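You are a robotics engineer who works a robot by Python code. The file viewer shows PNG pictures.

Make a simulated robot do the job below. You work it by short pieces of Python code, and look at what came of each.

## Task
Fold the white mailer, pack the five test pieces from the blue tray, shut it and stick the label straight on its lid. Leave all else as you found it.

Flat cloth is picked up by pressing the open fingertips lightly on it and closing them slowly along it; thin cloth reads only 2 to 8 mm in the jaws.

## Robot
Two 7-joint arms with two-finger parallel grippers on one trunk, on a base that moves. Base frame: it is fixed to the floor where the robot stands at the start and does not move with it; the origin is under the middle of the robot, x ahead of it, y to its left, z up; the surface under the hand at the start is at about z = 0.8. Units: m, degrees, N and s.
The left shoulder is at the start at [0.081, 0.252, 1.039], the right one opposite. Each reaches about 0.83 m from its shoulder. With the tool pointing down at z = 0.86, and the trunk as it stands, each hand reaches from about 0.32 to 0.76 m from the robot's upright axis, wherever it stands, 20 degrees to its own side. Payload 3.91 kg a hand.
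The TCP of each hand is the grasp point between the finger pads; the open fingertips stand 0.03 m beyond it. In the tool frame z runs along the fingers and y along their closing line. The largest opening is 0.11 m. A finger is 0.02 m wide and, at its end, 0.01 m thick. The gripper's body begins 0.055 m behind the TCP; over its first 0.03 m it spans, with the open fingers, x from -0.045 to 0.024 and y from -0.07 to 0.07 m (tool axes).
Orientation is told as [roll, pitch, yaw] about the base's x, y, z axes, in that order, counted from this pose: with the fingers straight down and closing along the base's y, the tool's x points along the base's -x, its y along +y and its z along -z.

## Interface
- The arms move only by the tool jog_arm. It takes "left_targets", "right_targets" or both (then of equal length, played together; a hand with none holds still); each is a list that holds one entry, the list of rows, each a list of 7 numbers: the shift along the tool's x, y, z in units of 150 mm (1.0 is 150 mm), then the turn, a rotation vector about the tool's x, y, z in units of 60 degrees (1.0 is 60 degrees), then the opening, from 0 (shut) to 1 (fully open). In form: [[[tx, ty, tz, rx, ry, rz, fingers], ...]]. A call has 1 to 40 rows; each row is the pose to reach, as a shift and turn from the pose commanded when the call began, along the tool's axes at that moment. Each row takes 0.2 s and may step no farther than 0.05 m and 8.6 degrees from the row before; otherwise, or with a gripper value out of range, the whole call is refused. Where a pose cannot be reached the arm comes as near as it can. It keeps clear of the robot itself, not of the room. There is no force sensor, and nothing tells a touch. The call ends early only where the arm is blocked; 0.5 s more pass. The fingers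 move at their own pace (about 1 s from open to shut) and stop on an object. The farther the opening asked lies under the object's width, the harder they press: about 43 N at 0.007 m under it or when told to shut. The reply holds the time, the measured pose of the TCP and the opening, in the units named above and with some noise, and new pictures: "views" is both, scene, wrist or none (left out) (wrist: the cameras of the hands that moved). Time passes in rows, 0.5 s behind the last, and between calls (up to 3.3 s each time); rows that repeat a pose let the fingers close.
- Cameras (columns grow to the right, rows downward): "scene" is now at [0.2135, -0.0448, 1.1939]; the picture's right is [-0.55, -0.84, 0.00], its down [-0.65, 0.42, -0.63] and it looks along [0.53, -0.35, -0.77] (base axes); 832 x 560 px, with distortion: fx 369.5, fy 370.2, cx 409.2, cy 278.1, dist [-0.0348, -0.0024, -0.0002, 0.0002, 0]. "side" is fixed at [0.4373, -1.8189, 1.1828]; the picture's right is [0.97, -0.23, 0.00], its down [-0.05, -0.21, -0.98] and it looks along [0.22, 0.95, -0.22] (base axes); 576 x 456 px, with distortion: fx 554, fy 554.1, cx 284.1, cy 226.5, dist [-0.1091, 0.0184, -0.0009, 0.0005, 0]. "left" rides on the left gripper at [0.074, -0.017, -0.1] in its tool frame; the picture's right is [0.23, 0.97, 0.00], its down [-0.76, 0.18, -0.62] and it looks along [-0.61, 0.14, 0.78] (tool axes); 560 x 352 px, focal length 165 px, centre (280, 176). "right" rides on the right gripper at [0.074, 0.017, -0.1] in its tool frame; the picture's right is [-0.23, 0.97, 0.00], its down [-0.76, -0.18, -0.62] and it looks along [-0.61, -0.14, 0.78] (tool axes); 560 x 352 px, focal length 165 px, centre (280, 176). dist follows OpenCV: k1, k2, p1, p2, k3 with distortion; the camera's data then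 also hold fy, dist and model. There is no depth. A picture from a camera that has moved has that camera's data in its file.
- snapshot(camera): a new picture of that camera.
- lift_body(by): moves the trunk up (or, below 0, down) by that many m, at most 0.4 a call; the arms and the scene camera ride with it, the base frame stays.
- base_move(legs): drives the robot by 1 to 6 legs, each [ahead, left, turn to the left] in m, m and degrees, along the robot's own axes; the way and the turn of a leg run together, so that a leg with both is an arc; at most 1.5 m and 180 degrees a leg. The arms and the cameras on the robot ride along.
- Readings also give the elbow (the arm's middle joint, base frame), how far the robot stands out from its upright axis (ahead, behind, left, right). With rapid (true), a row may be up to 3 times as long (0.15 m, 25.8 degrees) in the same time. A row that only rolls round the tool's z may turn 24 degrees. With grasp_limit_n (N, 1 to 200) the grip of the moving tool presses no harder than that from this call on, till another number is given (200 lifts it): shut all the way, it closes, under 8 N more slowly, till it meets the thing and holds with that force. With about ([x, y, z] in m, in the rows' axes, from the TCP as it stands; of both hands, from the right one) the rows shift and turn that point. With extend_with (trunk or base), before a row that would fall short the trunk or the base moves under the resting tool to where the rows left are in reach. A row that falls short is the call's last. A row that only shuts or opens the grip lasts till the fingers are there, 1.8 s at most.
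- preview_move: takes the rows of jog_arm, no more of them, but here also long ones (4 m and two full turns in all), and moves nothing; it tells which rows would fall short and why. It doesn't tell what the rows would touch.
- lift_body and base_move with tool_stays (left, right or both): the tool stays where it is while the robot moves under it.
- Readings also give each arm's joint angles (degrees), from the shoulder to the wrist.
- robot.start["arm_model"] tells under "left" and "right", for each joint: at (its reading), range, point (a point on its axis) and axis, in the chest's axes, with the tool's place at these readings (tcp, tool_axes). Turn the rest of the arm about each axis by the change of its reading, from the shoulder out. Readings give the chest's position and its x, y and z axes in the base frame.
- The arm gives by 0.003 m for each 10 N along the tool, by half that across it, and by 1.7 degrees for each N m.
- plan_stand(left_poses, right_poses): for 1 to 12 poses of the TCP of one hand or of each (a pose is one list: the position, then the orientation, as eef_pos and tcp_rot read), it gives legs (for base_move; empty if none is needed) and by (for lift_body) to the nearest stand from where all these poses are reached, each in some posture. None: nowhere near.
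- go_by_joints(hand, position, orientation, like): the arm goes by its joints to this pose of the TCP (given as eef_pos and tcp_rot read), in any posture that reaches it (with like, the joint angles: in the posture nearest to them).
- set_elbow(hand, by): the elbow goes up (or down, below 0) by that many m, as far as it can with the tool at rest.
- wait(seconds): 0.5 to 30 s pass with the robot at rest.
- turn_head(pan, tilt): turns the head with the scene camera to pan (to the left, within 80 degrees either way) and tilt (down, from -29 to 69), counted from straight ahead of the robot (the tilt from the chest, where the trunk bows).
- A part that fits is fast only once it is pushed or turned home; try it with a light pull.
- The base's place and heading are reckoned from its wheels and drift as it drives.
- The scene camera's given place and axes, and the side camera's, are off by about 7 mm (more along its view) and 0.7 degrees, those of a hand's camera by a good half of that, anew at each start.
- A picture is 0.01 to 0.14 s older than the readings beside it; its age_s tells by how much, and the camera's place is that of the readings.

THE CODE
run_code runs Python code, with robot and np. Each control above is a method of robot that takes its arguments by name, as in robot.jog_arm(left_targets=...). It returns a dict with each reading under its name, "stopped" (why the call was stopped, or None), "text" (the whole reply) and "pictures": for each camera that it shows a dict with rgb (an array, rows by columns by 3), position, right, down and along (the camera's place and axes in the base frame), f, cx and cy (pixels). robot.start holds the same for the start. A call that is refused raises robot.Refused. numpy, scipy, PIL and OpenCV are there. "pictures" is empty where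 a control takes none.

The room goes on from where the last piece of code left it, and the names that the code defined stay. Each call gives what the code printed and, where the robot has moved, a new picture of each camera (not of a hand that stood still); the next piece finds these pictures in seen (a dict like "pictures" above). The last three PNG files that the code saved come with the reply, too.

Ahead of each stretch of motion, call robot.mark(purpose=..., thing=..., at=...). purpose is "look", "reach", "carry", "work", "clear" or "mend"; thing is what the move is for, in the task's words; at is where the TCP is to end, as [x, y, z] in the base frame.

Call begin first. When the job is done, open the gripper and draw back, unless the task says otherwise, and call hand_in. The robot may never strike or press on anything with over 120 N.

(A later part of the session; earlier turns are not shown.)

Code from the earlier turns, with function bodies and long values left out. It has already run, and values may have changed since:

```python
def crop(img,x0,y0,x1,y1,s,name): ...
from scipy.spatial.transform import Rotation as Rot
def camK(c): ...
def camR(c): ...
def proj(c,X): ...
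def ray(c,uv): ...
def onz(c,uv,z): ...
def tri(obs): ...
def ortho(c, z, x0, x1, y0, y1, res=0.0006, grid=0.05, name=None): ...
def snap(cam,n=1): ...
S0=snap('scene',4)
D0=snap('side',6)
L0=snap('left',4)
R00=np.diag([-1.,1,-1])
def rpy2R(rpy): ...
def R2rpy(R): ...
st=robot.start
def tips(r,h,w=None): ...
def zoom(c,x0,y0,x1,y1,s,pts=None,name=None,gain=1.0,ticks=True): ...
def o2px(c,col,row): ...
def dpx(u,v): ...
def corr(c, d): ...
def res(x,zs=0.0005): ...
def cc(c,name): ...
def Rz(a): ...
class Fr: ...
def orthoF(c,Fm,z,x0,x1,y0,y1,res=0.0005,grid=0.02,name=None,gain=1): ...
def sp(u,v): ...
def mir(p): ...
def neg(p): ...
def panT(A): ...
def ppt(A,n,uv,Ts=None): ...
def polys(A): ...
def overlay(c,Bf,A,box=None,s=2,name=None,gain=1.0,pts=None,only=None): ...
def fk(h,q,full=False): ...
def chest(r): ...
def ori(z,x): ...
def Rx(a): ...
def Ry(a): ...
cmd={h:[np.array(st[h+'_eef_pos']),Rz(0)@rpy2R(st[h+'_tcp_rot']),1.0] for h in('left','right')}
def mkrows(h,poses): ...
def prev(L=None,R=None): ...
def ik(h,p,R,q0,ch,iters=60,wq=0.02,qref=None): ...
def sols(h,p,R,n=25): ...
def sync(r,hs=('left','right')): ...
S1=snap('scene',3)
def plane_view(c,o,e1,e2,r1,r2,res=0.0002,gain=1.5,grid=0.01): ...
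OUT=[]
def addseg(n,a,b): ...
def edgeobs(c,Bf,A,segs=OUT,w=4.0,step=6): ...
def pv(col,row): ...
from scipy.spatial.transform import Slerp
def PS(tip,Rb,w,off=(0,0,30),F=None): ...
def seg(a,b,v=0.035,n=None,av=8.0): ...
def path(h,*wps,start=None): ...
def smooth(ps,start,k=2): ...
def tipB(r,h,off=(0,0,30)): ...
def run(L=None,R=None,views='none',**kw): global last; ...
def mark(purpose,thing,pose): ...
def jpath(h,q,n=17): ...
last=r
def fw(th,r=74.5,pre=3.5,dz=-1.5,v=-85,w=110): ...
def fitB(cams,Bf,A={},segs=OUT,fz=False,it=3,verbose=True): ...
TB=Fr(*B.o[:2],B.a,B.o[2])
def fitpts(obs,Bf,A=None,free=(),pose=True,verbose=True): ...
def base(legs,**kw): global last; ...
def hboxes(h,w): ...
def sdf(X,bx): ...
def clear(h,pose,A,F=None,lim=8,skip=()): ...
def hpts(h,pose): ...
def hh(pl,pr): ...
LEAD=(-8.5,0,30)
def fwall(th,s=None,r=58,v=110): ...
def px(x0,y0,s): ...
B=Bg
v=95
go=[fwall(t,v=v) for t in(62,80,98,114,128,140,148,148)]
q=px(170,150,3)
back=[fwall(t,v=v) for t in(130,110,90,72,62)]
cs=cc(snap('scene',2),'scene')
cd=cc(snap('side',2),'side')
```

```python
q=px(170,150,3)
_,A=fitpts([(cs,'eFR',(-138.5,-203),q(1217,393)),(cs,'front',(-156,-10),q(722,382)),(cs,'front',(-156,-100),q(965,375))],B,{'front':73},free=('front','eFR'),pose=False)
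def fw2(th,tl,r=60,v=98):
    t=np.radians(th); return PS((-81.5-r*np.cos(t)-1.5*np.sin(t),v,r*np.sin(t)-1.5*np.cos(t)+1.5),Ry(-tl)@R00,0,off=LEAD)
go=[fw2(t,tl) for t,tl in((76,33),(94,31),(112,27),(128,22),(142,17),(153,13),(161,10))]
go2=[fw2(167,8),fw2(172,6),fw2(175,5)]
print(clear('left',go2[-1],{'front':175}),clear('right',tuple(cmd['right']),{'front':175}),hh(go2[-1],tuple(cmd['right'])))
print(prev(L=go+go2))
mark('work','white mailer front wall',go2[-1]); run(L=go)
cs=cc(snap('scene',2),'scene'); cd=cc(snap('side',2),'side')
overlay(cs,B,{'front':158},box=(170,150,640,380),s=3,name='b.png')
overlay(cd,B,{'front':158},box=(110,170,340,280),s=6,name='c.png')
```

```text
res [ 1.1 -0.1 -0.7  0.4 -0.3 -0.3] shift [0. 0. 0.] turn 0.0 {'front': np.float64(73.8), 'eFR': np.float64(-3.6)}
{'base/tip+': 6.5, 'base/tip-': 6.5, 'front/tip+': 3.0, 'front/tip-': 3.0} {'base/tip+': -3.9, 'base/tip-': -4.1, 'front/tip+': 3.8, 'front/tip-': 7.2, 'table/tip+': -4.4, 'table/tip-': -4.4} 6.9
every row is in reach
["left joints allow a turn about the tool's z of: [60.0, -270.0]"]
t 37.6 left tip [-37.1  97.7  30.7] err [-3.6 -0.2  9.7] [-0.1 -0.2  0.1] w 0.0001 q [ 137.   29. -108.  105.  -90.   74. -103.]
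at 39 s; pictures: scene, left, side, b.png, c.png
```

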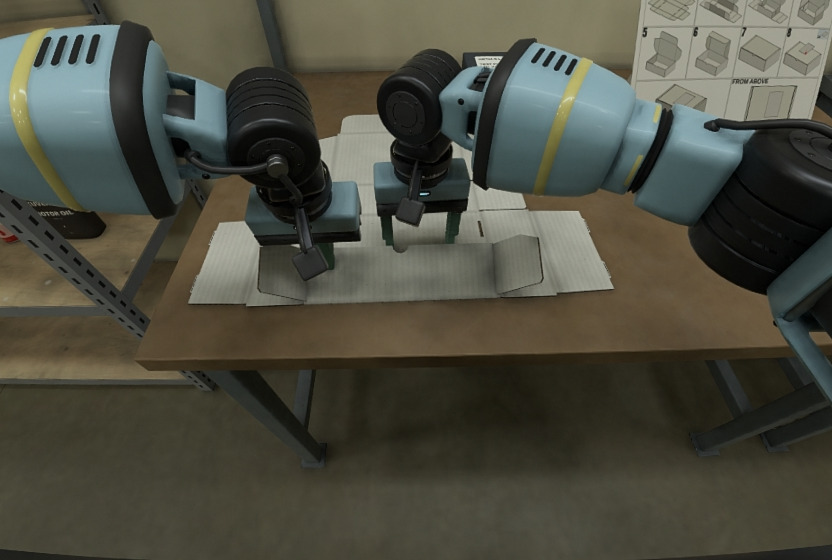

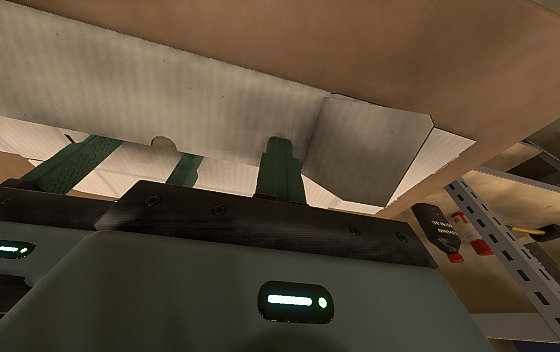

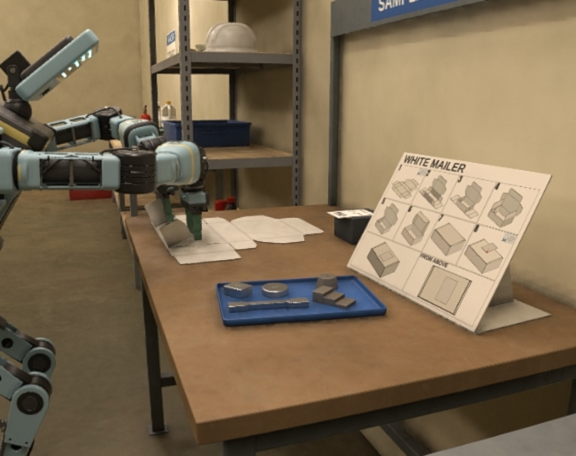

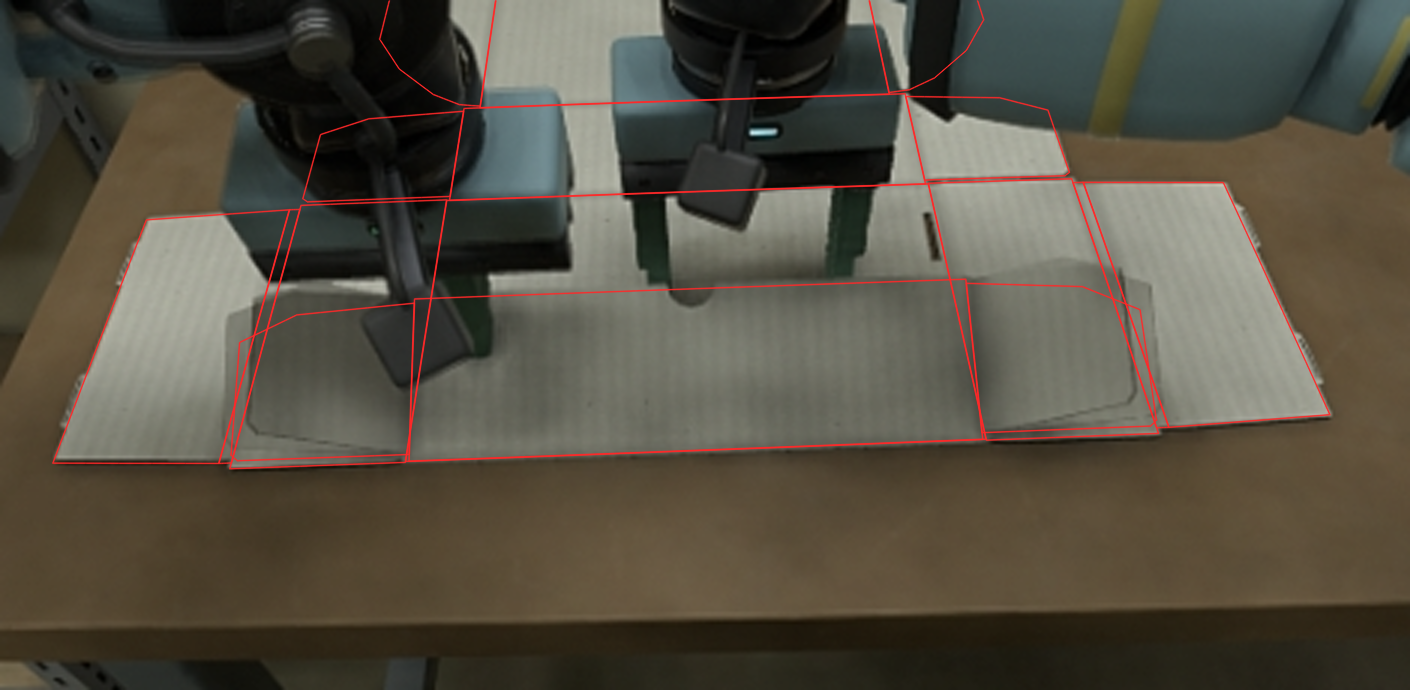

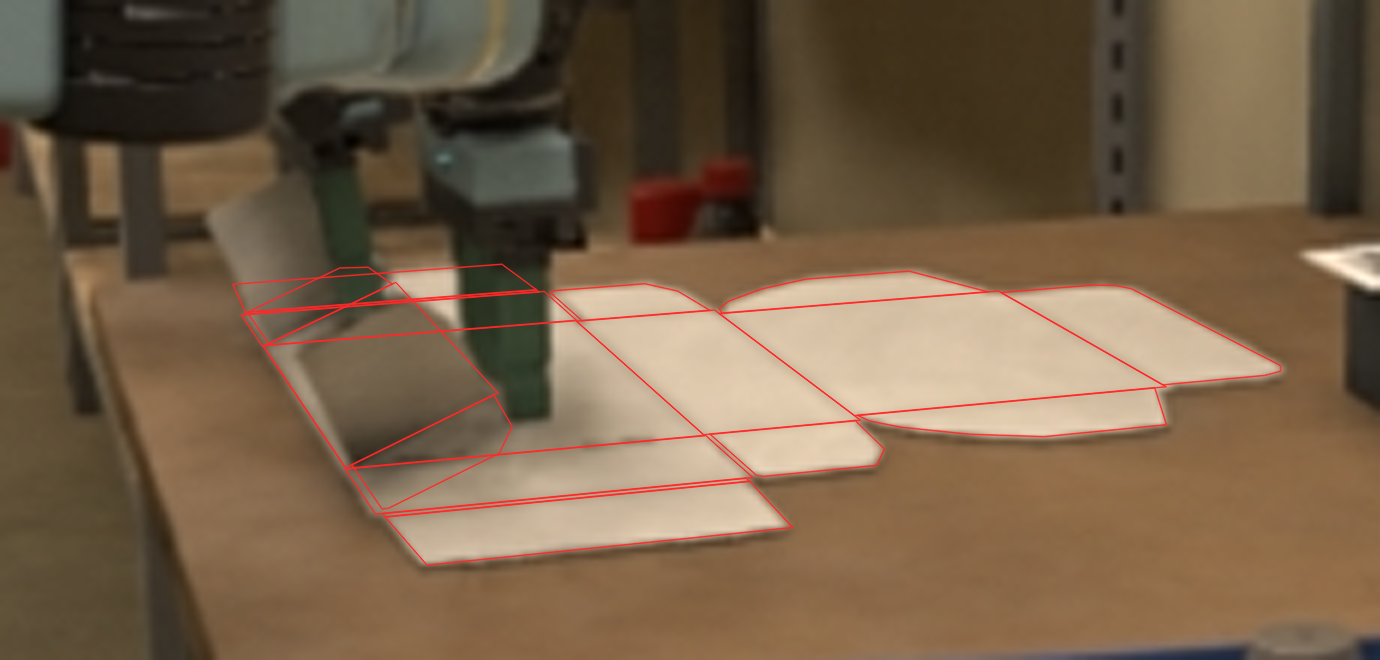

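```python
back=[fw2(t,tl) for t,tl in((148,13),(132,17),(114,22),(96,26),(80,30),(66,33),(60,33))]
mark('clear','white mailer front wall',back[-1]); run(L=back)
cs=cc(snap('scene',1),'scene'); cd=cc(snap('side',1),'side')
overlay(cs,B,{'front':78},box=(170,150,640,380),s=3,name='b.png')
overlay(cd,B,{'front':78},box=(110,170,340,280),s=6,name='c.png')
```

```text
["left joints allow a turn about the tool's z of: [120.0, -260.0]"]
t 40.8 left tip [-120.4   98.7   47.2] err [-0.4  0.7 -0.9] [-0.1  0.1  0.1] w 0.0001 q [ 145.   30. -112.  138. -118.   80.  -66.]
at 41 s; pictures: scene, left, side, b.png, c.png
```

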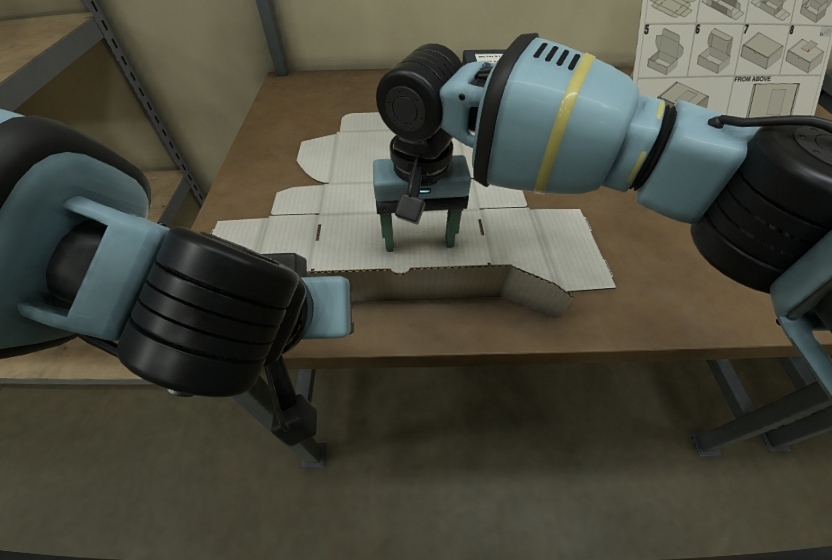

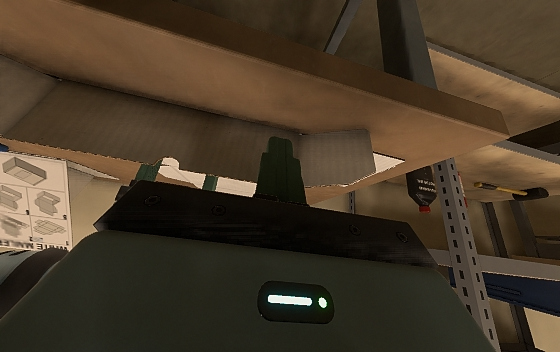

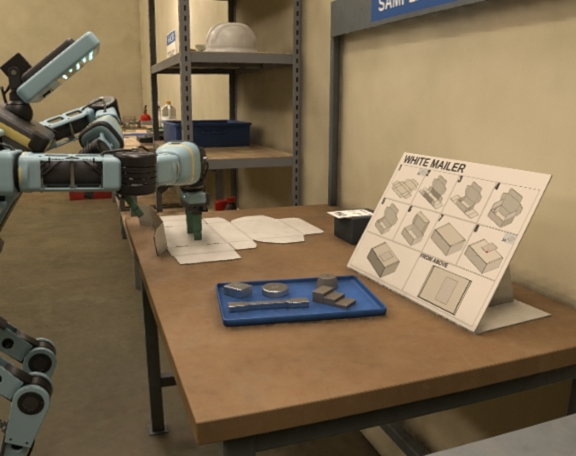

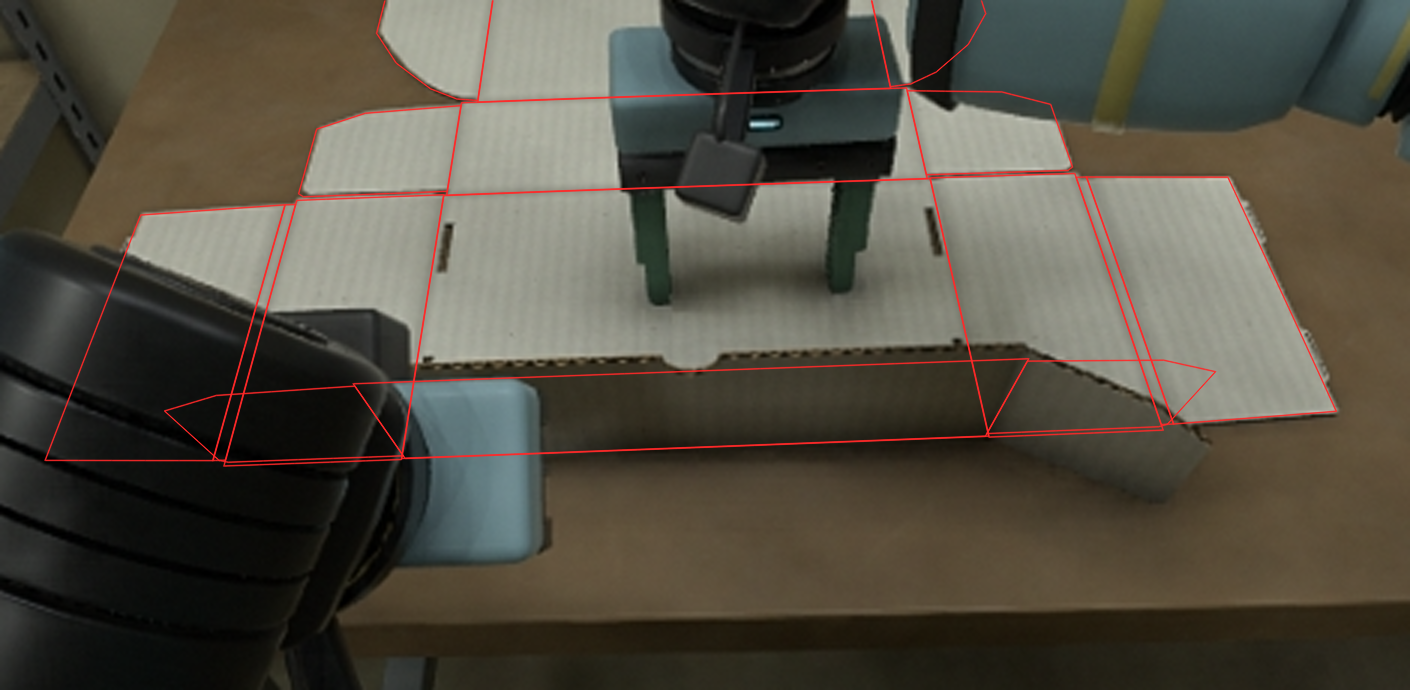

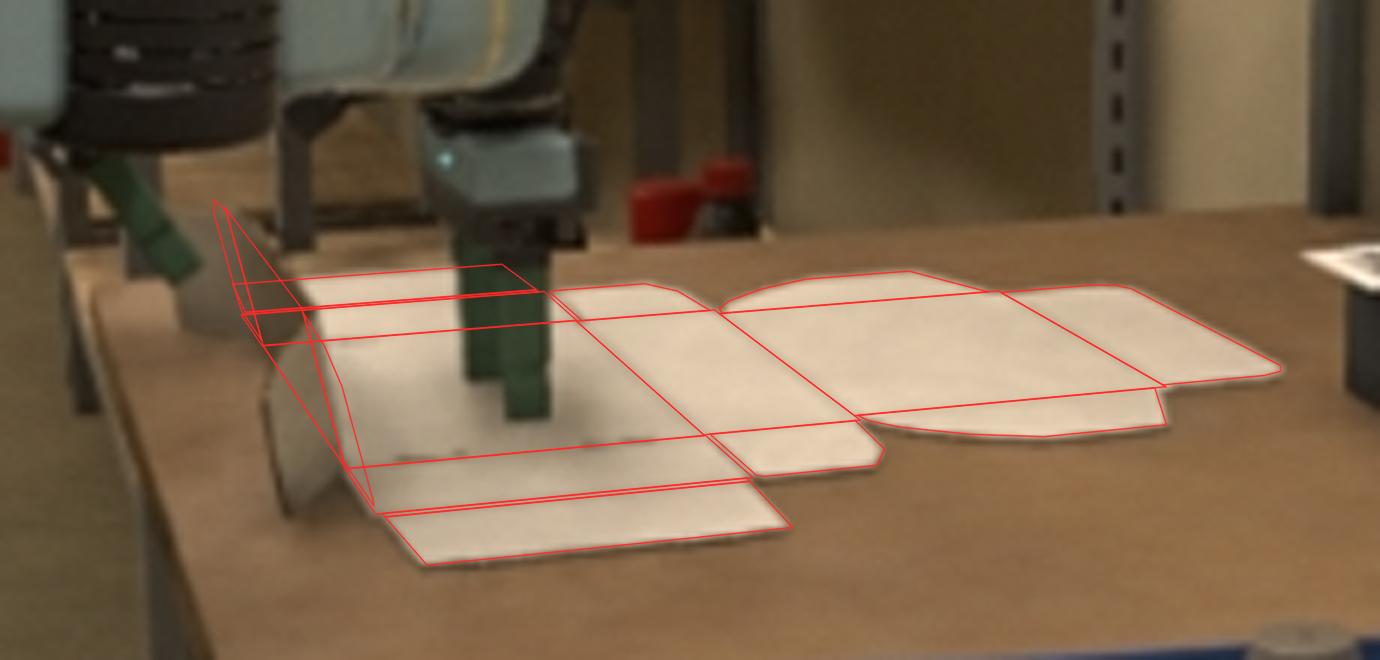

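```python
q=px(170,150,3)
_,A=fitpts([(cs,'eFR',(-138.5,-203),q(1211,440)),(cs,'eFR',(-86,-202),q(1163,503)),(cs,'front',(-156,-10),q(720,354)),(cs,'front',(-156,-125),q(1024,344))],B,{'front':83,'eFR':-30},free=('front','eFR'),pose=False)
# rack: draw guessed posts in several old views
crop(S0['rgb'],0,0,416,560,2,'a.png'); crop(L0['rgb'],280,60,560,352,4,'b.png')
for nm,c,uvs in(('side',cc(D0,'side'),[(187,20),(188,200),(297,20),(297,200)]),):
    for uv in uvs:
        d=ray(c,uv)[0]; print(uv,[ (TB.l(c['position']+d*(y-c['position'][1])/d[1])*1000).round() for y in(0.2,0.3,0.4)])
c1=cc(S1,'scene'); c2=cs
# front right post of the rack, seen from two stands: intersect the two planes through the post
def plane(c,a,b): n=np.cross(ray(c,a)[0],ray(c,b)[0]); return n/np.linalg.norm(n),c['position']
def postxy(pl_):
    for z in(0.6,0.9,1.1):
        M=np.array([n[:2] for n,p in pl_]); rhs=np.array([n@p-n[2]*z for n,p in pl_]); print(z,(TB.l([*np.linalg.lstsq(M,rhs,rcond=None)[0],z])*1000).round())
postxy([plane(c1,(0,295),(120,383)),plane(cc(D0,'side'),(187,20),(188,200))])
postxy([plane(c1,(100,105),(185,232)),plane(cc(D0,'side'),(297,20),(297,200))])
```

```text
res [ 0.9  1.1  0.1 -0.7 -0.6 -0.2  0.4 -0.6] shift [0. 0. 0.] turn 0.0 {'front': np.float64(83.3), 'eFR': np.float64(-27.9)}
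(187, 20) [array([ 51., 435., 651.]), array([ 69., 534., 664.]), array([ 87., 632., 677.])]
(188, 200) [array([ 36., 437.,  20.]), array([ 53., 535.,   2.]), array([ 70., 634., -16.])]
(297, 20) [array([440., 389., 661.]), array([477., 486., 675.]), array([514., 582., 688.])]
(297, 200) [array([444., 389.,   3.]), array([481., 485., -16.]), array([519., 581., -35.])]
0.6 [  64.  626. -202.]
0.9 [ 68. 607.  98.]
1.1 [ 71. 595. 298.]
0.6 [ 558.  681. -202.]
0.9 [555. 678.  98.]
1.1 [553. 676. 298.]
at 41 s; pictures: a.png, b.png
```

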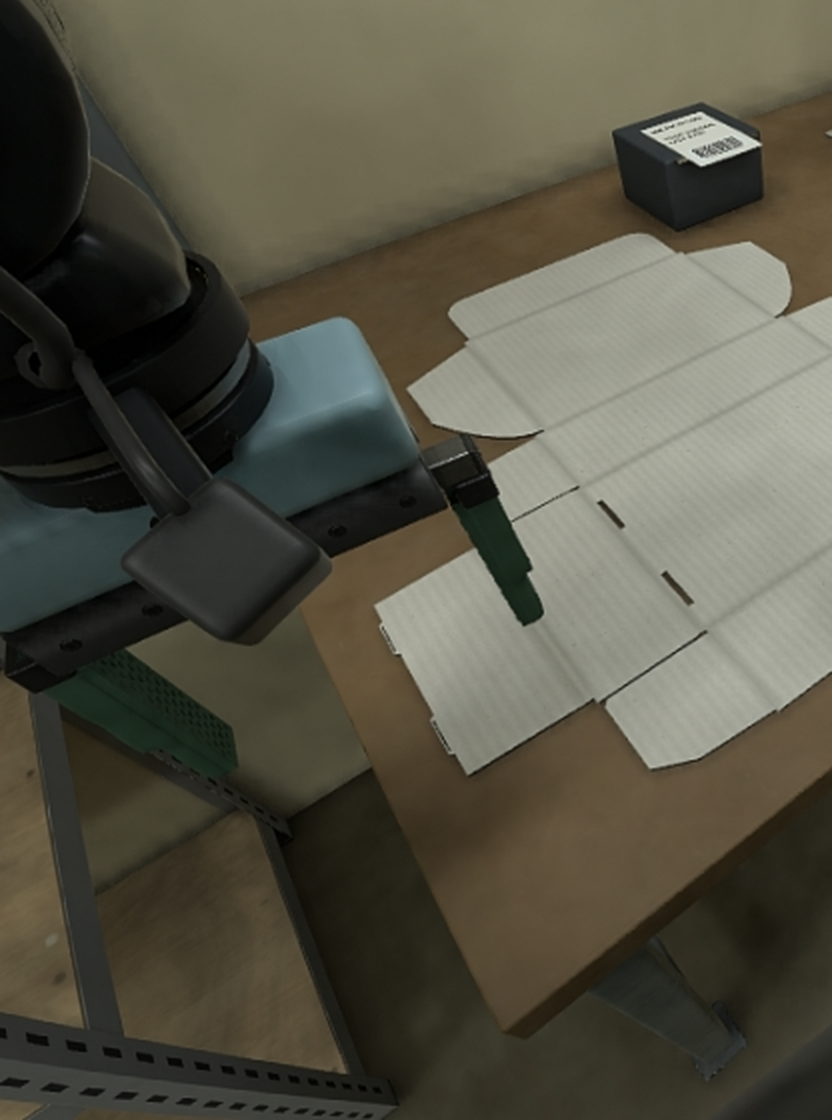

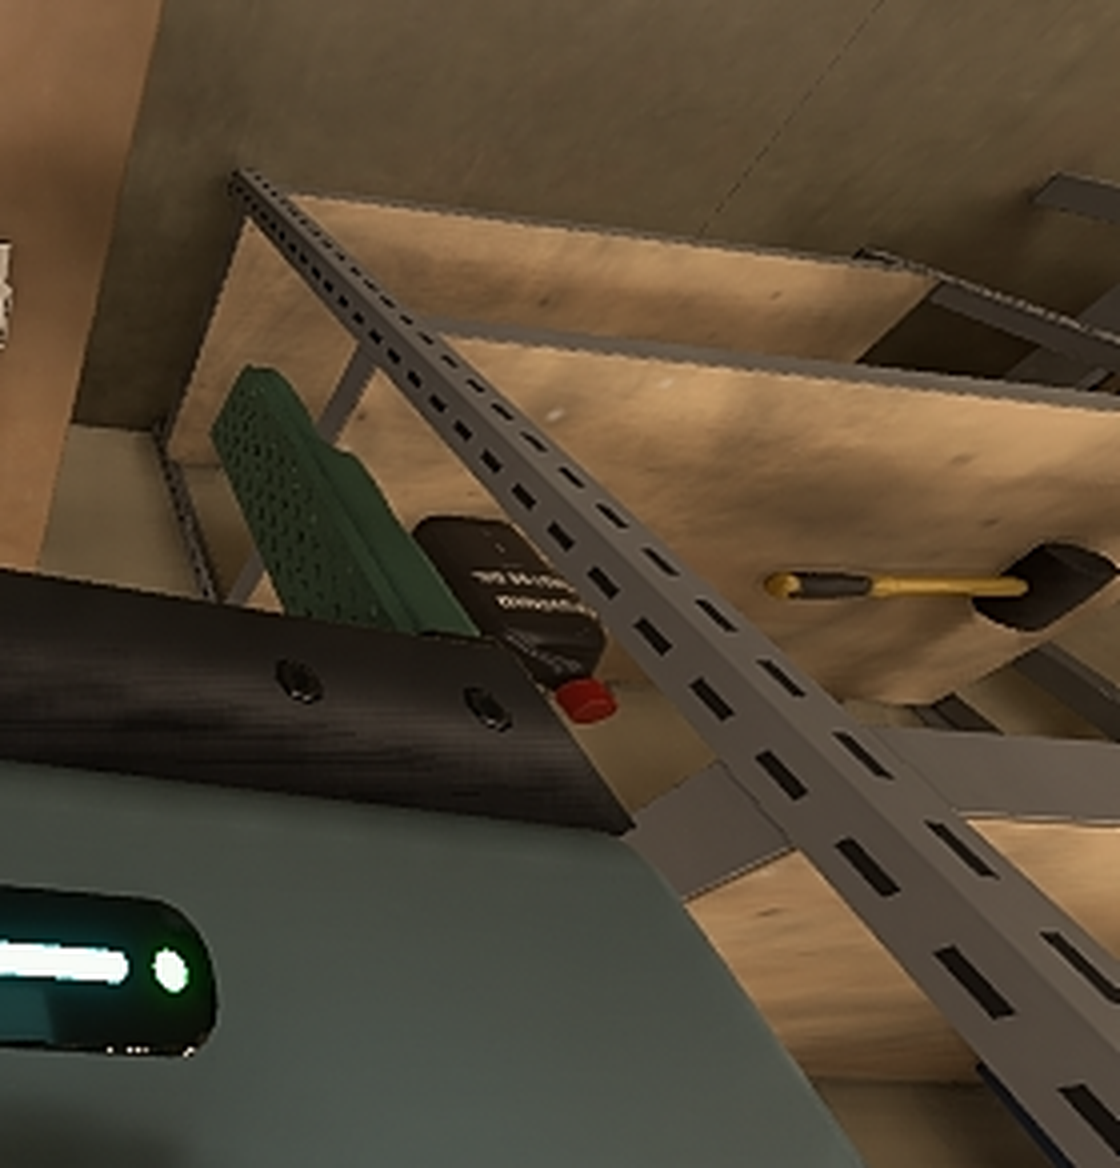

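```python
cs=cc(snap('scene',4),'scene')
im=orthoF(cs,B,-0.0016,-0.2,-0.1,-0.35,0.35,res=0.0005,name='a.png',gain=1.5)
g=orthoF(cs,B,-0.0016,-0.2,-0.1,-0.35,0.35,res=0.0005,grid=0).astype(float).sum(2)
pts_=[]
for v_ in(-300,-250,-200,-150,-100,-50,0,30):
    k=int((350-v_)/0.5); pr_=g[:,k-20:k+20].mean(1); d=pr_[:-4]-pr_[4:]; d[:80]=0; i=np.argmax(d[:145]); pts_.append((v_,-100-(i+2)*0.5))
print(pts_); cf=np.polyfit(*np.array(pts_).T,1); print(cf)
TT=Fr(*B.w((cf[1]/1000,0,0))[:2],B.a-np.degrees(np.arctan(cf[0])),B.o[2]); print(TT.o,TT.a,B.a,TT.l([*last['robot x, y, heading'][:2],0.8]))
Bt=Fr(*TT.w((0.038,0,0))[:2],TT.a,B.o[2])
def PPose(A,n,uv,zdir,xdir,w,off=(1.5,0,30),F=None,zf=-0.8):
    """pose given in a panel's flat frame"""
    R,t=panT(A)[n]; tip=(R@np.array([uv[0],uv[1],zf])/1000+t)*1000
    return PS(tip,R@ori(zdir,xdir),w,off=off,F=F)
def earG(th,be,w,s=32,a=44,dl=12,F=None):
    d=np.radians(dl); return PPose({'back':th,'eBL':be},'eBL',(81.5+a,125+s),(-np.sin(d),-np.cos(d),0),(1,0,0),w,F=F)
THB=[(0,45),(15,43),(30,39),(45,33),(60,25),(75,15),(90,5),(105,-5),(120,-14),(130,-19),(138,-22)]
for th,be in THB:
    p=earG(th,be,0,F=Bt); c_=clear('left',p,{'back':th,'eBL':be,'front':78,'eFL':-28,'eFR':-28},F=Bt,lim=15,skip=('eBL',))
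    s_=sols('left',p[0],p[1],0)
    print(th,be,c_)
ch=chest(last)
for th,be in((0,45),(60,25),(90,5),(138,-22)):
    p=earG(th,be,0,F=Bt); print(th,[(q.round().tolist(),(Bt.l(e)*1000).round().tolist()) for q,e in sols('left',p[0],p[1],14)])
```

```text
[(-300, np.float64(-168.0)), (-250, np.float64(-166.5)), (-200, np.float64(-165.5)), (-150, np.float64(-164.0)), (-100, np.float64(-162.5)), (-50, np.float64(-161.0)), (0, np.float64(-160.5)), (30, np.float64(-160.0))]
[   0.025  -160.3174]
[ 0.3626 -0.2656  0.8016] 6.650085900277647 8.079998808646467 [-0.4098 -0.0068 -0.0016]
0 45 {}
15 43 {}
30 39 {}
45 33 {}
60 25 {}
75 15 {}
90 5 {}
105 -5 {'iL/block': 13.1, 'table/block': 14.6}
120 -14 {}
130 -19 {}
138 -22 {}
0 [([98.0, 39.0, -59.0, 75.0, 112.0, -87.0, -153.0], [-108.0, 430.0, 138.0]), ([139.0, -22.0, 131.0, 75.0, -93.0, -102.0, 131.0], [-57.0, 139.0, 307.0]), ([97.0, 38.0, -56.0, 75.0, -70.0, 88.0, 28.0], [-109.0, 427.0, 133.0]), ([-45.0, 142.0, 57.0, 75.0, -23.0, 65.0, 5.0], [-91.0, 428.0, 280.0])]
60 [([95.0, 65.0, -74.0, 107.0, 134.0, -35.0, 143.0], [-211.0, 531.0, 167.0]), ([-59.0, 116.0, 73.0, 107.0, 158.0, -29.0, 124.0], [-195.0, 531.0, 225.0]), ([-23.0, 138.0, 18.0, 107.0, -129.0, -38.0, 65.0], [-140.0, 460.0, 357.0]), ([149.0, 54.0, -145.0, 107.0, -154.0, -29.0, 85.0], [-164.0, 502.0, 308.0]), ([56.0, 36.0, -11.0, 107.0, 93.0, -72.0, 163.0], [-232.0, 433.0, -1.0]), ([148.0, -17.0, 144.0, 107.0, -73.0, -102.0, 53.0], [-63.0, 161.0, 352.0]), ([94.0, 64.0, -72.0, 107.0, -47.0, 36.0, -36.0], [-212.0, 531.0, 165.0]), ([-31.0, 127.0, 34.0, 107.0, 27.0, 30.0, -97.0], [-163.0, 500.0, 311.0]), ([65.0, 52.0, -31.0, 107.0, -72.0, 54.0, -21.0], [-229.0, 496.0, 69.0])]
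90 [([142.0, -9.0, 146.0, 96.0, 99.0, 111.0, -161.0], [-46.0, 203.0, 324.0]), ([58.0, 40.0, -18.0, 96.0, 116.0, -71.0, 113.0], [-229.0, 451.0, 17.0]), ([67.0, 52.0, -38.0, 96.0, 132.0, -59.0, 104.0], [-222.0, 495.0, 73.0]), ([-32.0, 138.0, 20.0, 96.0, -134.0, -58.0, 35.0], [-121.0, 455.0, 323.0])]
138 [([68.0, 43.0, -27.0, 96.0, -67.0, 81.0, -114.0], [-200.0, 460.0, 48.0]), ([-49.0, 123.0, 60.0, 96.0, -11.0, 52.0, -151.0], [-160.0, 507.0, 252.0]), ([70.0, 46.0, -32.0, 96.0, 117.0, -77.0, 65.0], [-199.0, 472.0, 62.0]), ([-26.0, 145.0, 16.0, 96.0, -146.0, -58.0, -6.0], [-114.0, 428.0, 359.0]), ([-59.0, 121.0, 74.0, 96.0, 159.0, -53.0, 36.0], [-168.0, 513.0, 224.0]), ([83.0, 55.0, -54.0, 96.0, 130.0, -66.0, 57.0], [-192.0, 503.0, 119.0])]
at 41 s; pictures: a.png
```

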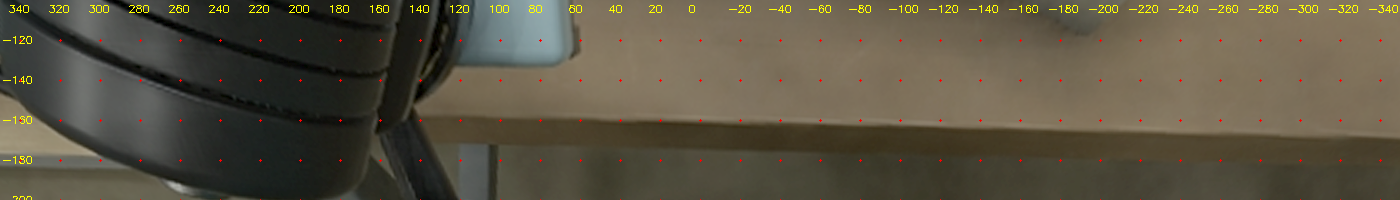

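```python
def ease(n): return 0.5-0.5*np.cos(np.pi*np.arange(1,n+1)/n)
def lerp(a,b,ts):
    sl=Slerp([0,1],Rot.from_matrix([a[1],b[1]])); return [(a[0]+(b[0]-a[0])*t,sl(t).as_matrix(),a[2]+(b[2]-a[2])*t) for t in ts]
def spline(*ws,n=None,v=0.04,av=7.5):
    """flowing path through way poses (first one is the start)"""
    from scipy.interpolate import CubicSpline, PchipInterpolator
    from scipy.spatial.transform import RotationSpline
    d=[max(np.linalg.norm(b[0]-a[0])/v,np.degrees(Rot.from_matrix(a[1].T@b[1]).magnitude())/av,0.3) for a,b in zip(ws,ws[1:])]
    t=np.r_[0,np.cumsum(d)]
    Pp=PchipInterpolator(t,[w[0] for w in ws]); Oo=PchipInterpolator(t,[w[2] for w in ws]); Rs=RotationSpline(t,Rot.from_matrix([w[1] for w in ws]))
    tt=np.linspace(0,t[-1],600); Pd=Pp(tt); Rd=Rs(tt)
    c=np.r_[0,np.cumsum(np.maximum(np.maximum(np.linalg.norm(np.diff(Pd,axis=0),axis=1)/v,np.degrees((Rd[:-1].inv()*Rd[1:]).magnitude())/av),1e-6))]
    m=max(n or 0,int(np.ceil(c[-1]))); ts=np.interp(np.arange(1,m+1)/m*c[-1],c,tt)
    return [(Pp(x),Rs(x).as_matrix(),float(Oo(x))) for x in ts]
def cur(h): return tuple(cmd[h])
A=dict(front=83,eFL=-28,eFR=-28)
r0=PS((9,-30,6),R00,75); r1=PS((-64,-10,6),R00,75); r2=PS((-70,-10,6),R00,75); r3=PS((-70,-10,6),R00,75,F=Bt)
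pr=[r0]+lerp(r0,r1,ease(4))+[r2]+lerp(r2,r3,ease(10))
Bs=Fr(*Bt.w((-0.010,0,0))[:2],Bt.a,Bt.o[2])
lpre=earG(0,45,55,s=140,F=Bs)
l1=PS((-130,150,130),Rz(-35)@Ry(-20)@R00,15)
l2=PS((-60,235,150),ori((0.1,-0.35,-0.93),(0,1,0)),40)
pl=spline(cur('left'),l1,l2,lpre); print(len(pl),len(pr))
n=max(len(pl),len(pr)); prr=[cur('right')]*2+pr; prr+=[prr[-1]]*(len(pl)-len(prr))
print(prev(L=pl,R=prr)); print([hh(a,b) for a,b in zip(pl,prr)])
print([clear('left',p,A,lim=12) for p in pl[:8]])
print(prev(L=pl[3::4]+[pl[-1]]+[earG(th,be,0,F=Bt) for th,be in THB]))
```

```text
26 16
left hand would fall short: row 9, 10, 11, 12, 13, 14, 15, 16, 17, 18, 19, 20, 21, 22, 23, 24, 25, 26 (row 9: joint 7 at its end (1 is at the shoulder); short by 0.007 m and 3.0 degrees; another posture of the arm reaches the last pose; with extend_with the robot looks for a place from which the rows are in reach)
[75.3, 88.3, 98.5, 104.8, 102.1, 105.0, 112.5, 123.2, 136.2, 149.2, 161.7, 171.3, 177.1, 183.5, 192.0, 201.3, 209.8, 215.7, 219.3, 218.1, 217.0, 216.0, 215.3, 214.1, 213.1, 212.3]
[{}, {}, {}, {}, {}, {}, {}, {}]
left hand would fall short: row 3, 4, 5, 6, 7, 8, 9, 10 (row 3: joint 7 at its end (1 is at the shoulder); short by 0.056 m and 25.0 degrees; another posture of the arm reaches the last pose; with extend_with the robot looks for a place from which the rows are in reach)
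at 41 s; pictures: scene, side
```

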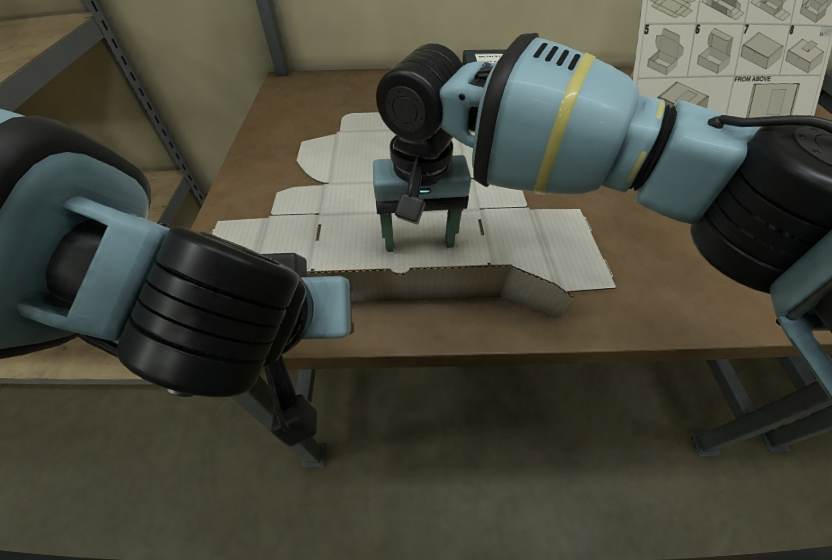

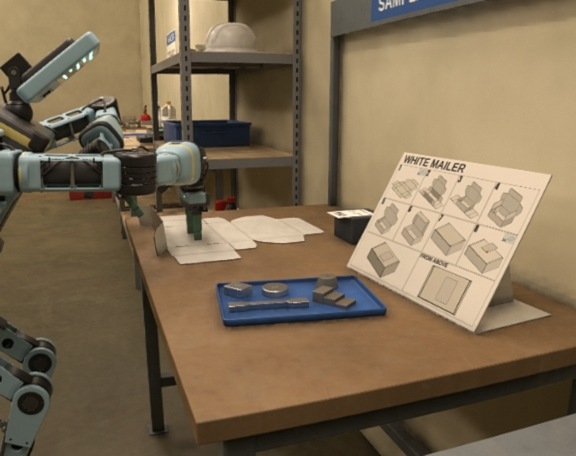

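```python
l1=PS((-130,170,130),Rz(35)@Ry(-15)@R00,15)
l2=PS((-50,235,150),ori((0.0,-0.3,-0.95),(0,-1,0)),40)
pl=spline(cur('left'),l1,l2,lpre); print(len(pl),len(pr))
prr=[cur('right')]*2+pr; prr+=[prr[-1]]*(len(pl)-len(prr))
t1=prev(L=pl,R=prr); print(t1); print([hh(a,b) for a,b in zip(pl,prr)])
print([clear('left',p,A,lim=12) for p in pl[:8]])
t2=prev(L=pl[3::4]+[pl[-1]]+[earG(th,be,0,F=Bt) for th,be in THB]); print(t2)
if t1.startswith('every') and t2.startswith('every'):
    mark('carry','white mailer',r3); run(L=pl,R=prr)
    cs=cc(snap('scene',2),'scene'); overlay(cs,Bt,dict(front=78,eFL=-28,eFR=-28),s=2,name='a.png')
```

```text
26 16
left hand would fall short: row 26 (row 26: joint 1, 3, 7 at its end (1 is at the shoulder); short by 0.003 m and 112.0 degrees; another posture of the arm reaches the last pose; with extend_with the robot looks for a place from which the rows are in reach)
[65.0, 72.4, 79.4, 82.1, 78.1, 73.7, 80.9, 69.2, 72.3, 87.3, 104.1, 121.4, 139.1, 154.6, 175.5, 187.3, 192.0, 194.8, 196.5, 198.8, 200.9, 201.7, 203.3, 205.6, 208.7, 212.3]
[{}, {}, {}, {}, {}, {}, {}, {}]
left hand would fall short: row 7, 8, 9, 10 (row 7: joint 1, 3, 7 at its end (1 is at the shoulder); short by 0.006 m and 115.0 degrees; another posture of the arm reaches the last pose; with extend_with the robot looks for a place from which the rows are in reach)
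at 41 s; pictures: scene, side
```

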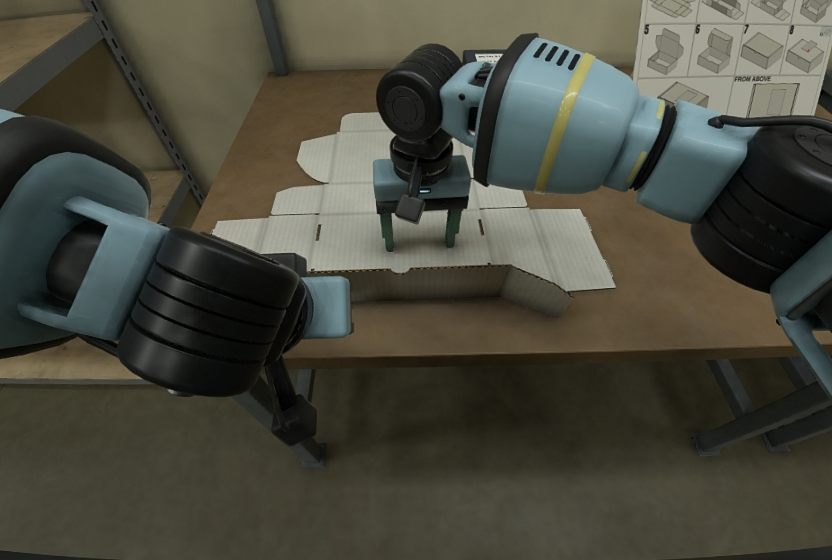

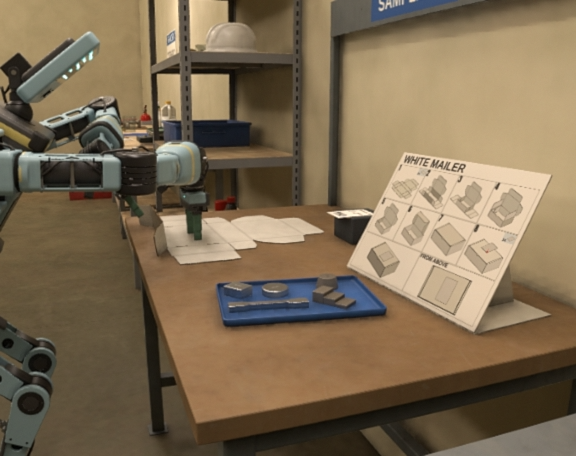

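```python
def mkrows(h,poses):
    pc,Rc,_=cmd[h]; out=[]; pv_=np.zeros(3)
    for p,R,o in poses:
        rv=Rot.from_matrix(Rc.T@R).as_rotvec(degrees=True); a=np.linalg.norm(rv)
        if a>1e-6:
            alt=rv*(a-360)/a
            if np.linalg.norm(alt-pv_)<np.linalg.norm(rv-pv_): rv=alt
        pv_=rv
        out.append([*map(float,Rc.T@(p-pc)/0.15),*map(float,rv/60),float(np.clip(o,0,1))])
    return out
t1=prev(L=pl,R=prr); print(t1)
t2=prev(L=pl[3::4]+[pl[-1]]+[earG(th,be,0,F=Bt) for th,be in THB]); print(t2)
print(np.round(mkrows('left',pl)[-3:],2))
```

```text
every row is in reach
every row is in reach
[[-0.99  0.96  0.14 -0.93  1.1  -2.49  0.49]
 [-0.97  0.96  0.19 -1.02  1.14 -2.57  0.5 ]
 [-0.95  0.96  0.25 -1.12  1.18 -2.65  0.5 ]]
at 41 s; pictures: scene, side
```

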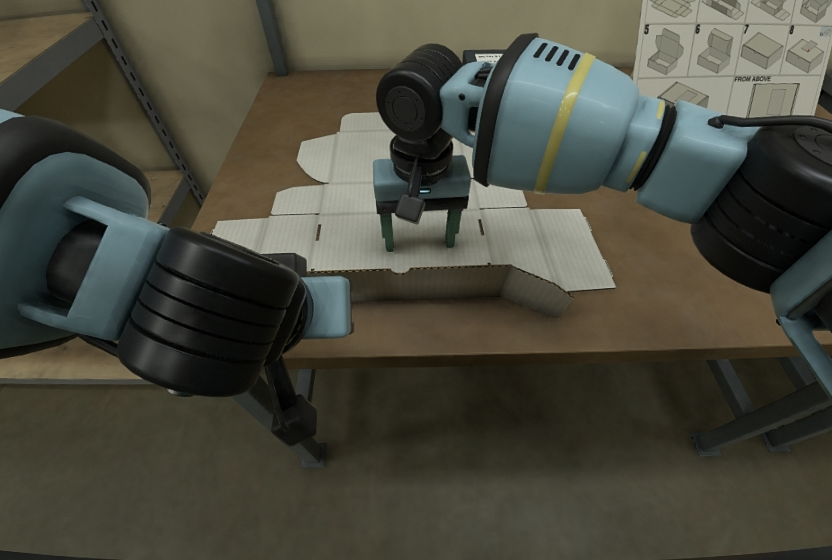

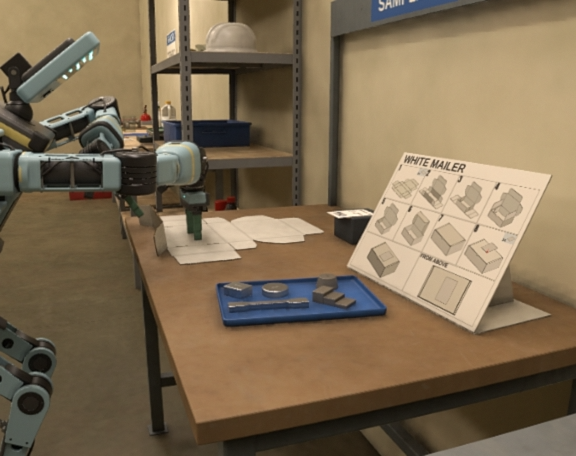

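```python
def okrows(h,Q):
    a=np.r_[np.zeros((1,7)),np.array(mkrows(h,Q))]; d=np.diff(a,axis=0)
    bad=np.where((np.linalg.norm(d[:,3:6],axis=1)*60>8.55)|(np.linalg.norm(d[:,:3],axis=1)*0.15>0.0498))[0]
    return len(Q) if len(bad)==0 else int(bad[0])
def run(L=None,R=None,quiet=False,**kw):
    global last
    L=list(L or []);R=list(R or []); n=max(len(L),len(R))
    if L: L+=[L[-1]]*(n-len(L))
    if R: R+=[R[-1]]*(n-len(R))
    i=0
    while i<n:
        sz=min(40,n-i)
        for h,Q in(('left',L),('right',R)):
            if Q: sz=min(sz,okrows(h,Q[i:i+sz]))
        assert sz>0,'step too long at %d'%i
        a={}
        if L: a['left_targets']=[mkrows('left',L[i:i+sz])]
        if R: a['right_targets']=[mkrows('right',R[i:i+sz])]
        last=r=robot.jog_arm(**a,**kw)
        for h,Q in(('left',L),('right',R)):
            if Q: cmd[h]=list(Q[i+sz-1])
        extra=[l for l in r['text'].split('\n') if l.split(':')[0] not in st and 'joints allow' not in l]
        if r['stopped'] or extra:
            print('NOTE',r['stopped'],extra)
            if r['stopped']: print(r['text']); sync(r,[h for h,Q in(('left',L),('right',R)) if Q]); return r
        i+=sz
    if not quiet: report()
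    return r
def report():
    r=last
    for h in('left','right'):
        e=B.R.T@(np.array(r[h+'_eef_pos'])-cmd[h][0])*1000; ea=Rot.from_matrix(B.R.T@rpy2R(r[h+'_tcp_rot'])@cmd[h][1].T@B.R).as_rotvec(degrees=True)
        print('t',r['t'],h,'tip',tipB(r,h).round(1),'err',e.round(1),ea.round(1),'w',r[h+'_width'],'q',np.round(r[h+'_joint angles']))
print(okrows('left',pl),len(pl))
mark('carry','white mailer',r3); run(L=pl,R=prr)
cs=cc(snap('scene',2),'scene'); overlay(cs,Bt,dict(front=78,eFL=-28,eFR=-28),s=2,name='a.png')
```

```text
26 26
t 47.1 left tip [ -2.  221.5  96.4] err [ 0.7  0.6 -2.2] [-0.1 -0.   0. ] w 0.0552 q [ 136.   50. -109.   76.  -33.   79.   12.]
t 47.1 right tip [-192.6   -8.2    6.2] err [-0.1  0.9  0.2] [ 0.1 -0.1 -0.1] w 0.075 q [120.  14. -90. 116.  87. -91. 101.]
at 47 s; pictures: scene, right, left, side, a.png
```

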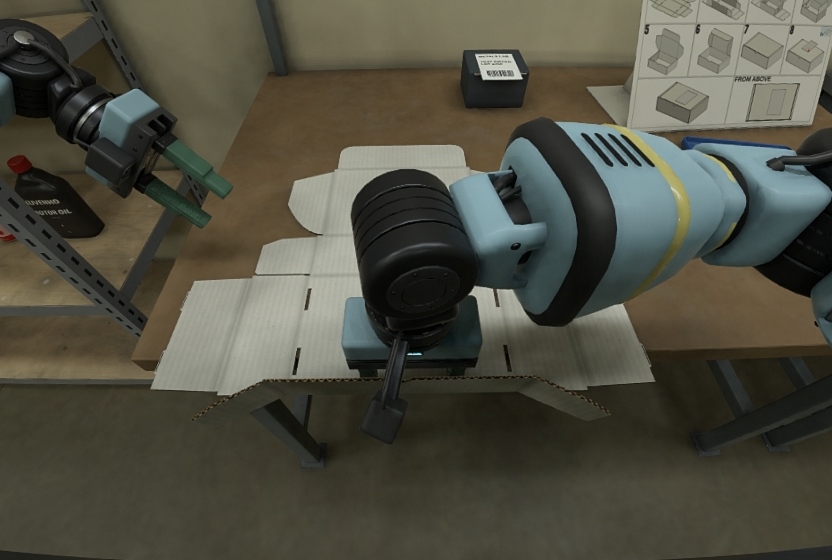

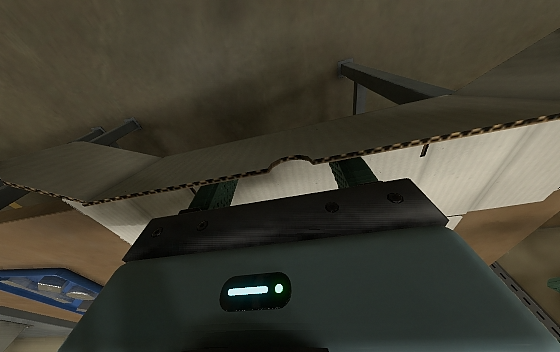

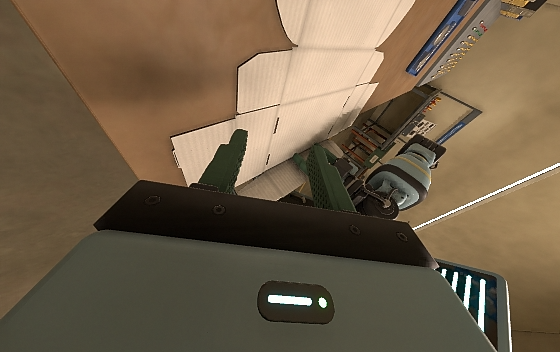

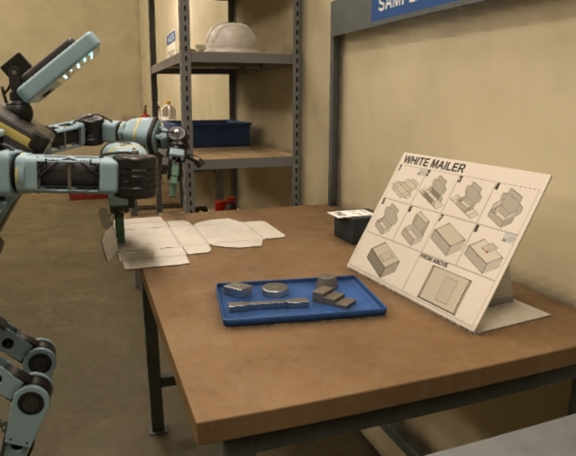

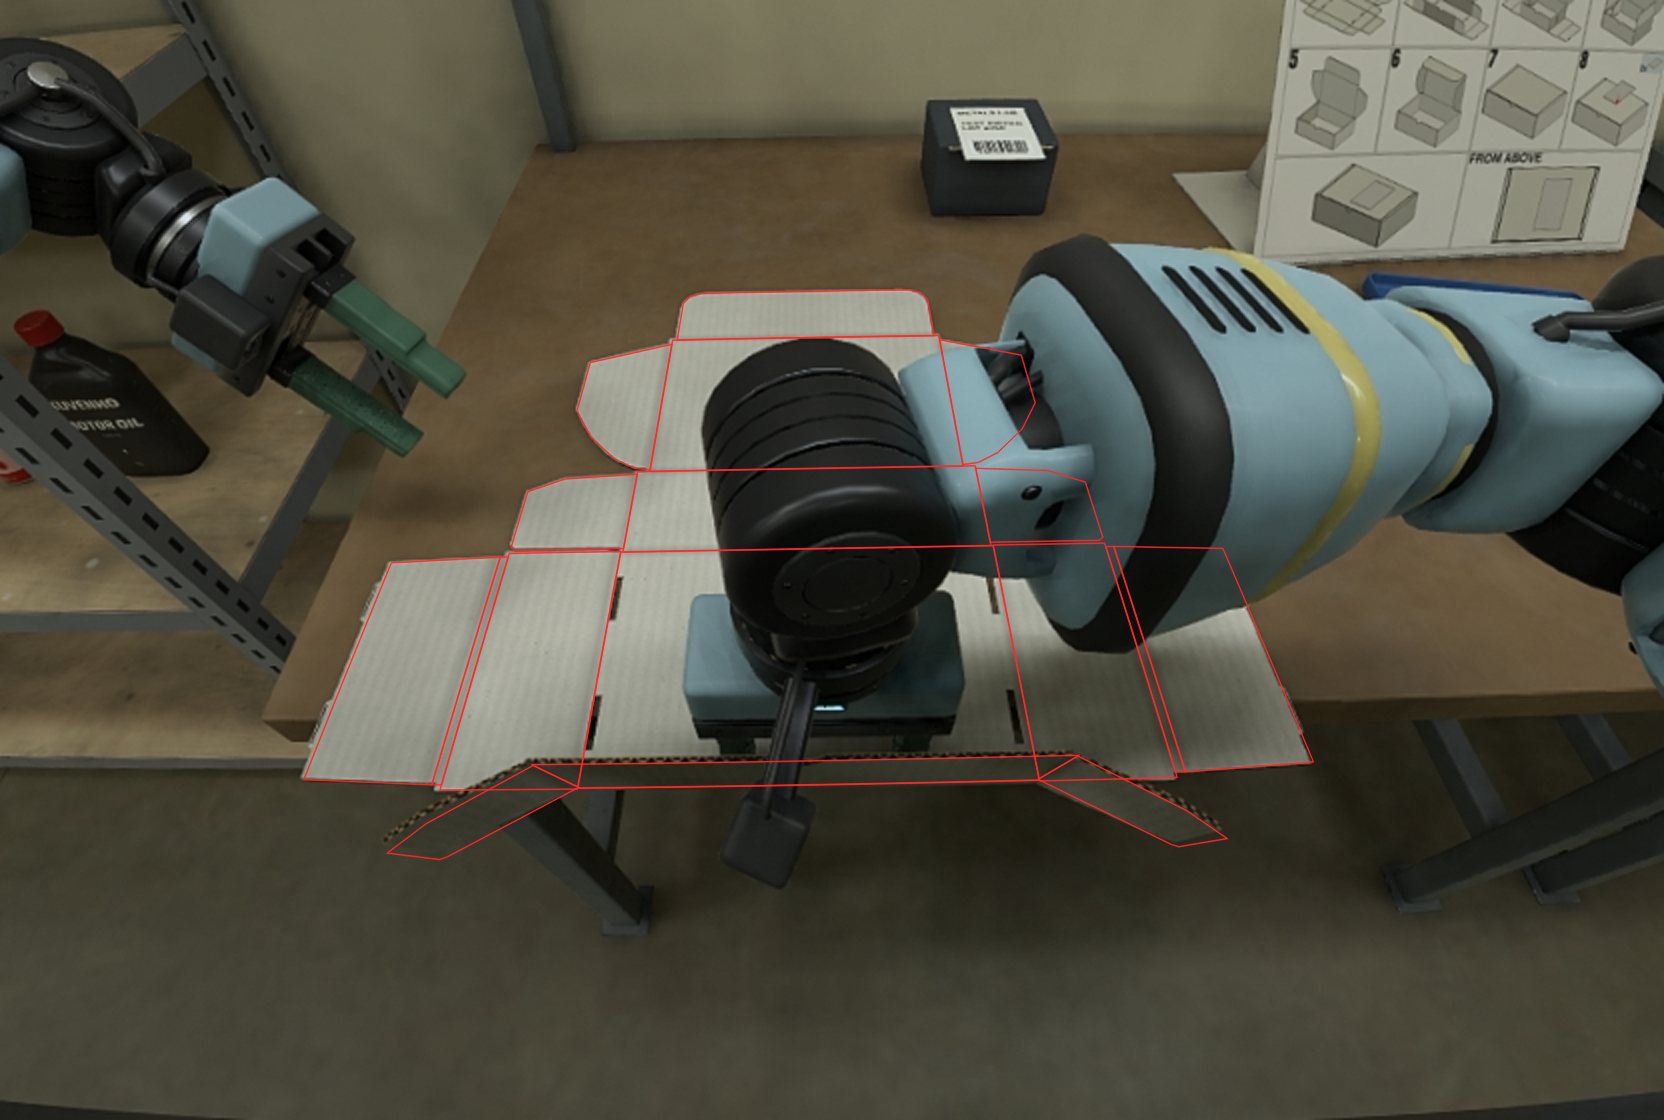

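```python
SEG2=[s_ for s_ in OUT if s_[0] not in('front','eFL','eFR')]
cl=cc(snap('left',2),'left')
B=fitB([cs],Bt,segs=SEG2); fitB([cl],B,segs=SEG2,fz=True)
print(B.l(TT.o)*1000)
ss=[PS((-69.5,-10,z),R00,75) for z in(1,-2,-5,-8,-11)]
mark('work','white mailer',ss[-1]); run(R=ss)
cs=cc(snap('scene',2),'scene'); cd=cc(snap('side',2),'side')
class FrT(Fr):
    def __init__(s,Bf,tau,ue=-0.038):
        s.R=Bf.R@Ry(-tau); e=np.array([ue,0,-0.0016]); s.o=Bf.w(e)-s.R@e; s.a=Bf.a
overlay(cs,FrT(B,25),dict(front=80,eFL=-27,eFR=-27,back=-13),box=(100,50,700,480),s=2,name='a.png')
overlay(cd,FrT(B,25),dict(front=80,eFL=-27,eFR=-27,back=-13),box=(80,160,310,290),s=6,name='c.png')
```

```text
n [99] rms 0.22 shift [0.6 1.7 0. ] turn -0.07
n [54] rms 0.28 shift [-0.7  0.2  2.9] turn -0.06
[-38.5626  -1.7757  -0.0002]
t 48.6 left tip [113.5 223.8  96.7] err [ 0.3  0.6 -1.9] [-0.1 -0.   0. ] w 0.0552 q [ 136.   49. -111.   76.  -32.   79.   11.]
t 48.6 right tip [-70.1  -9.   -8.9] err [-0.8  1.   2.1] [ 0.1 -0.3  0. ] w 0.0749 q [119.  14. -92. 115.  85. -89. 100.]
at 49 s; pictures: scene, right, side, a.png, c.png
```

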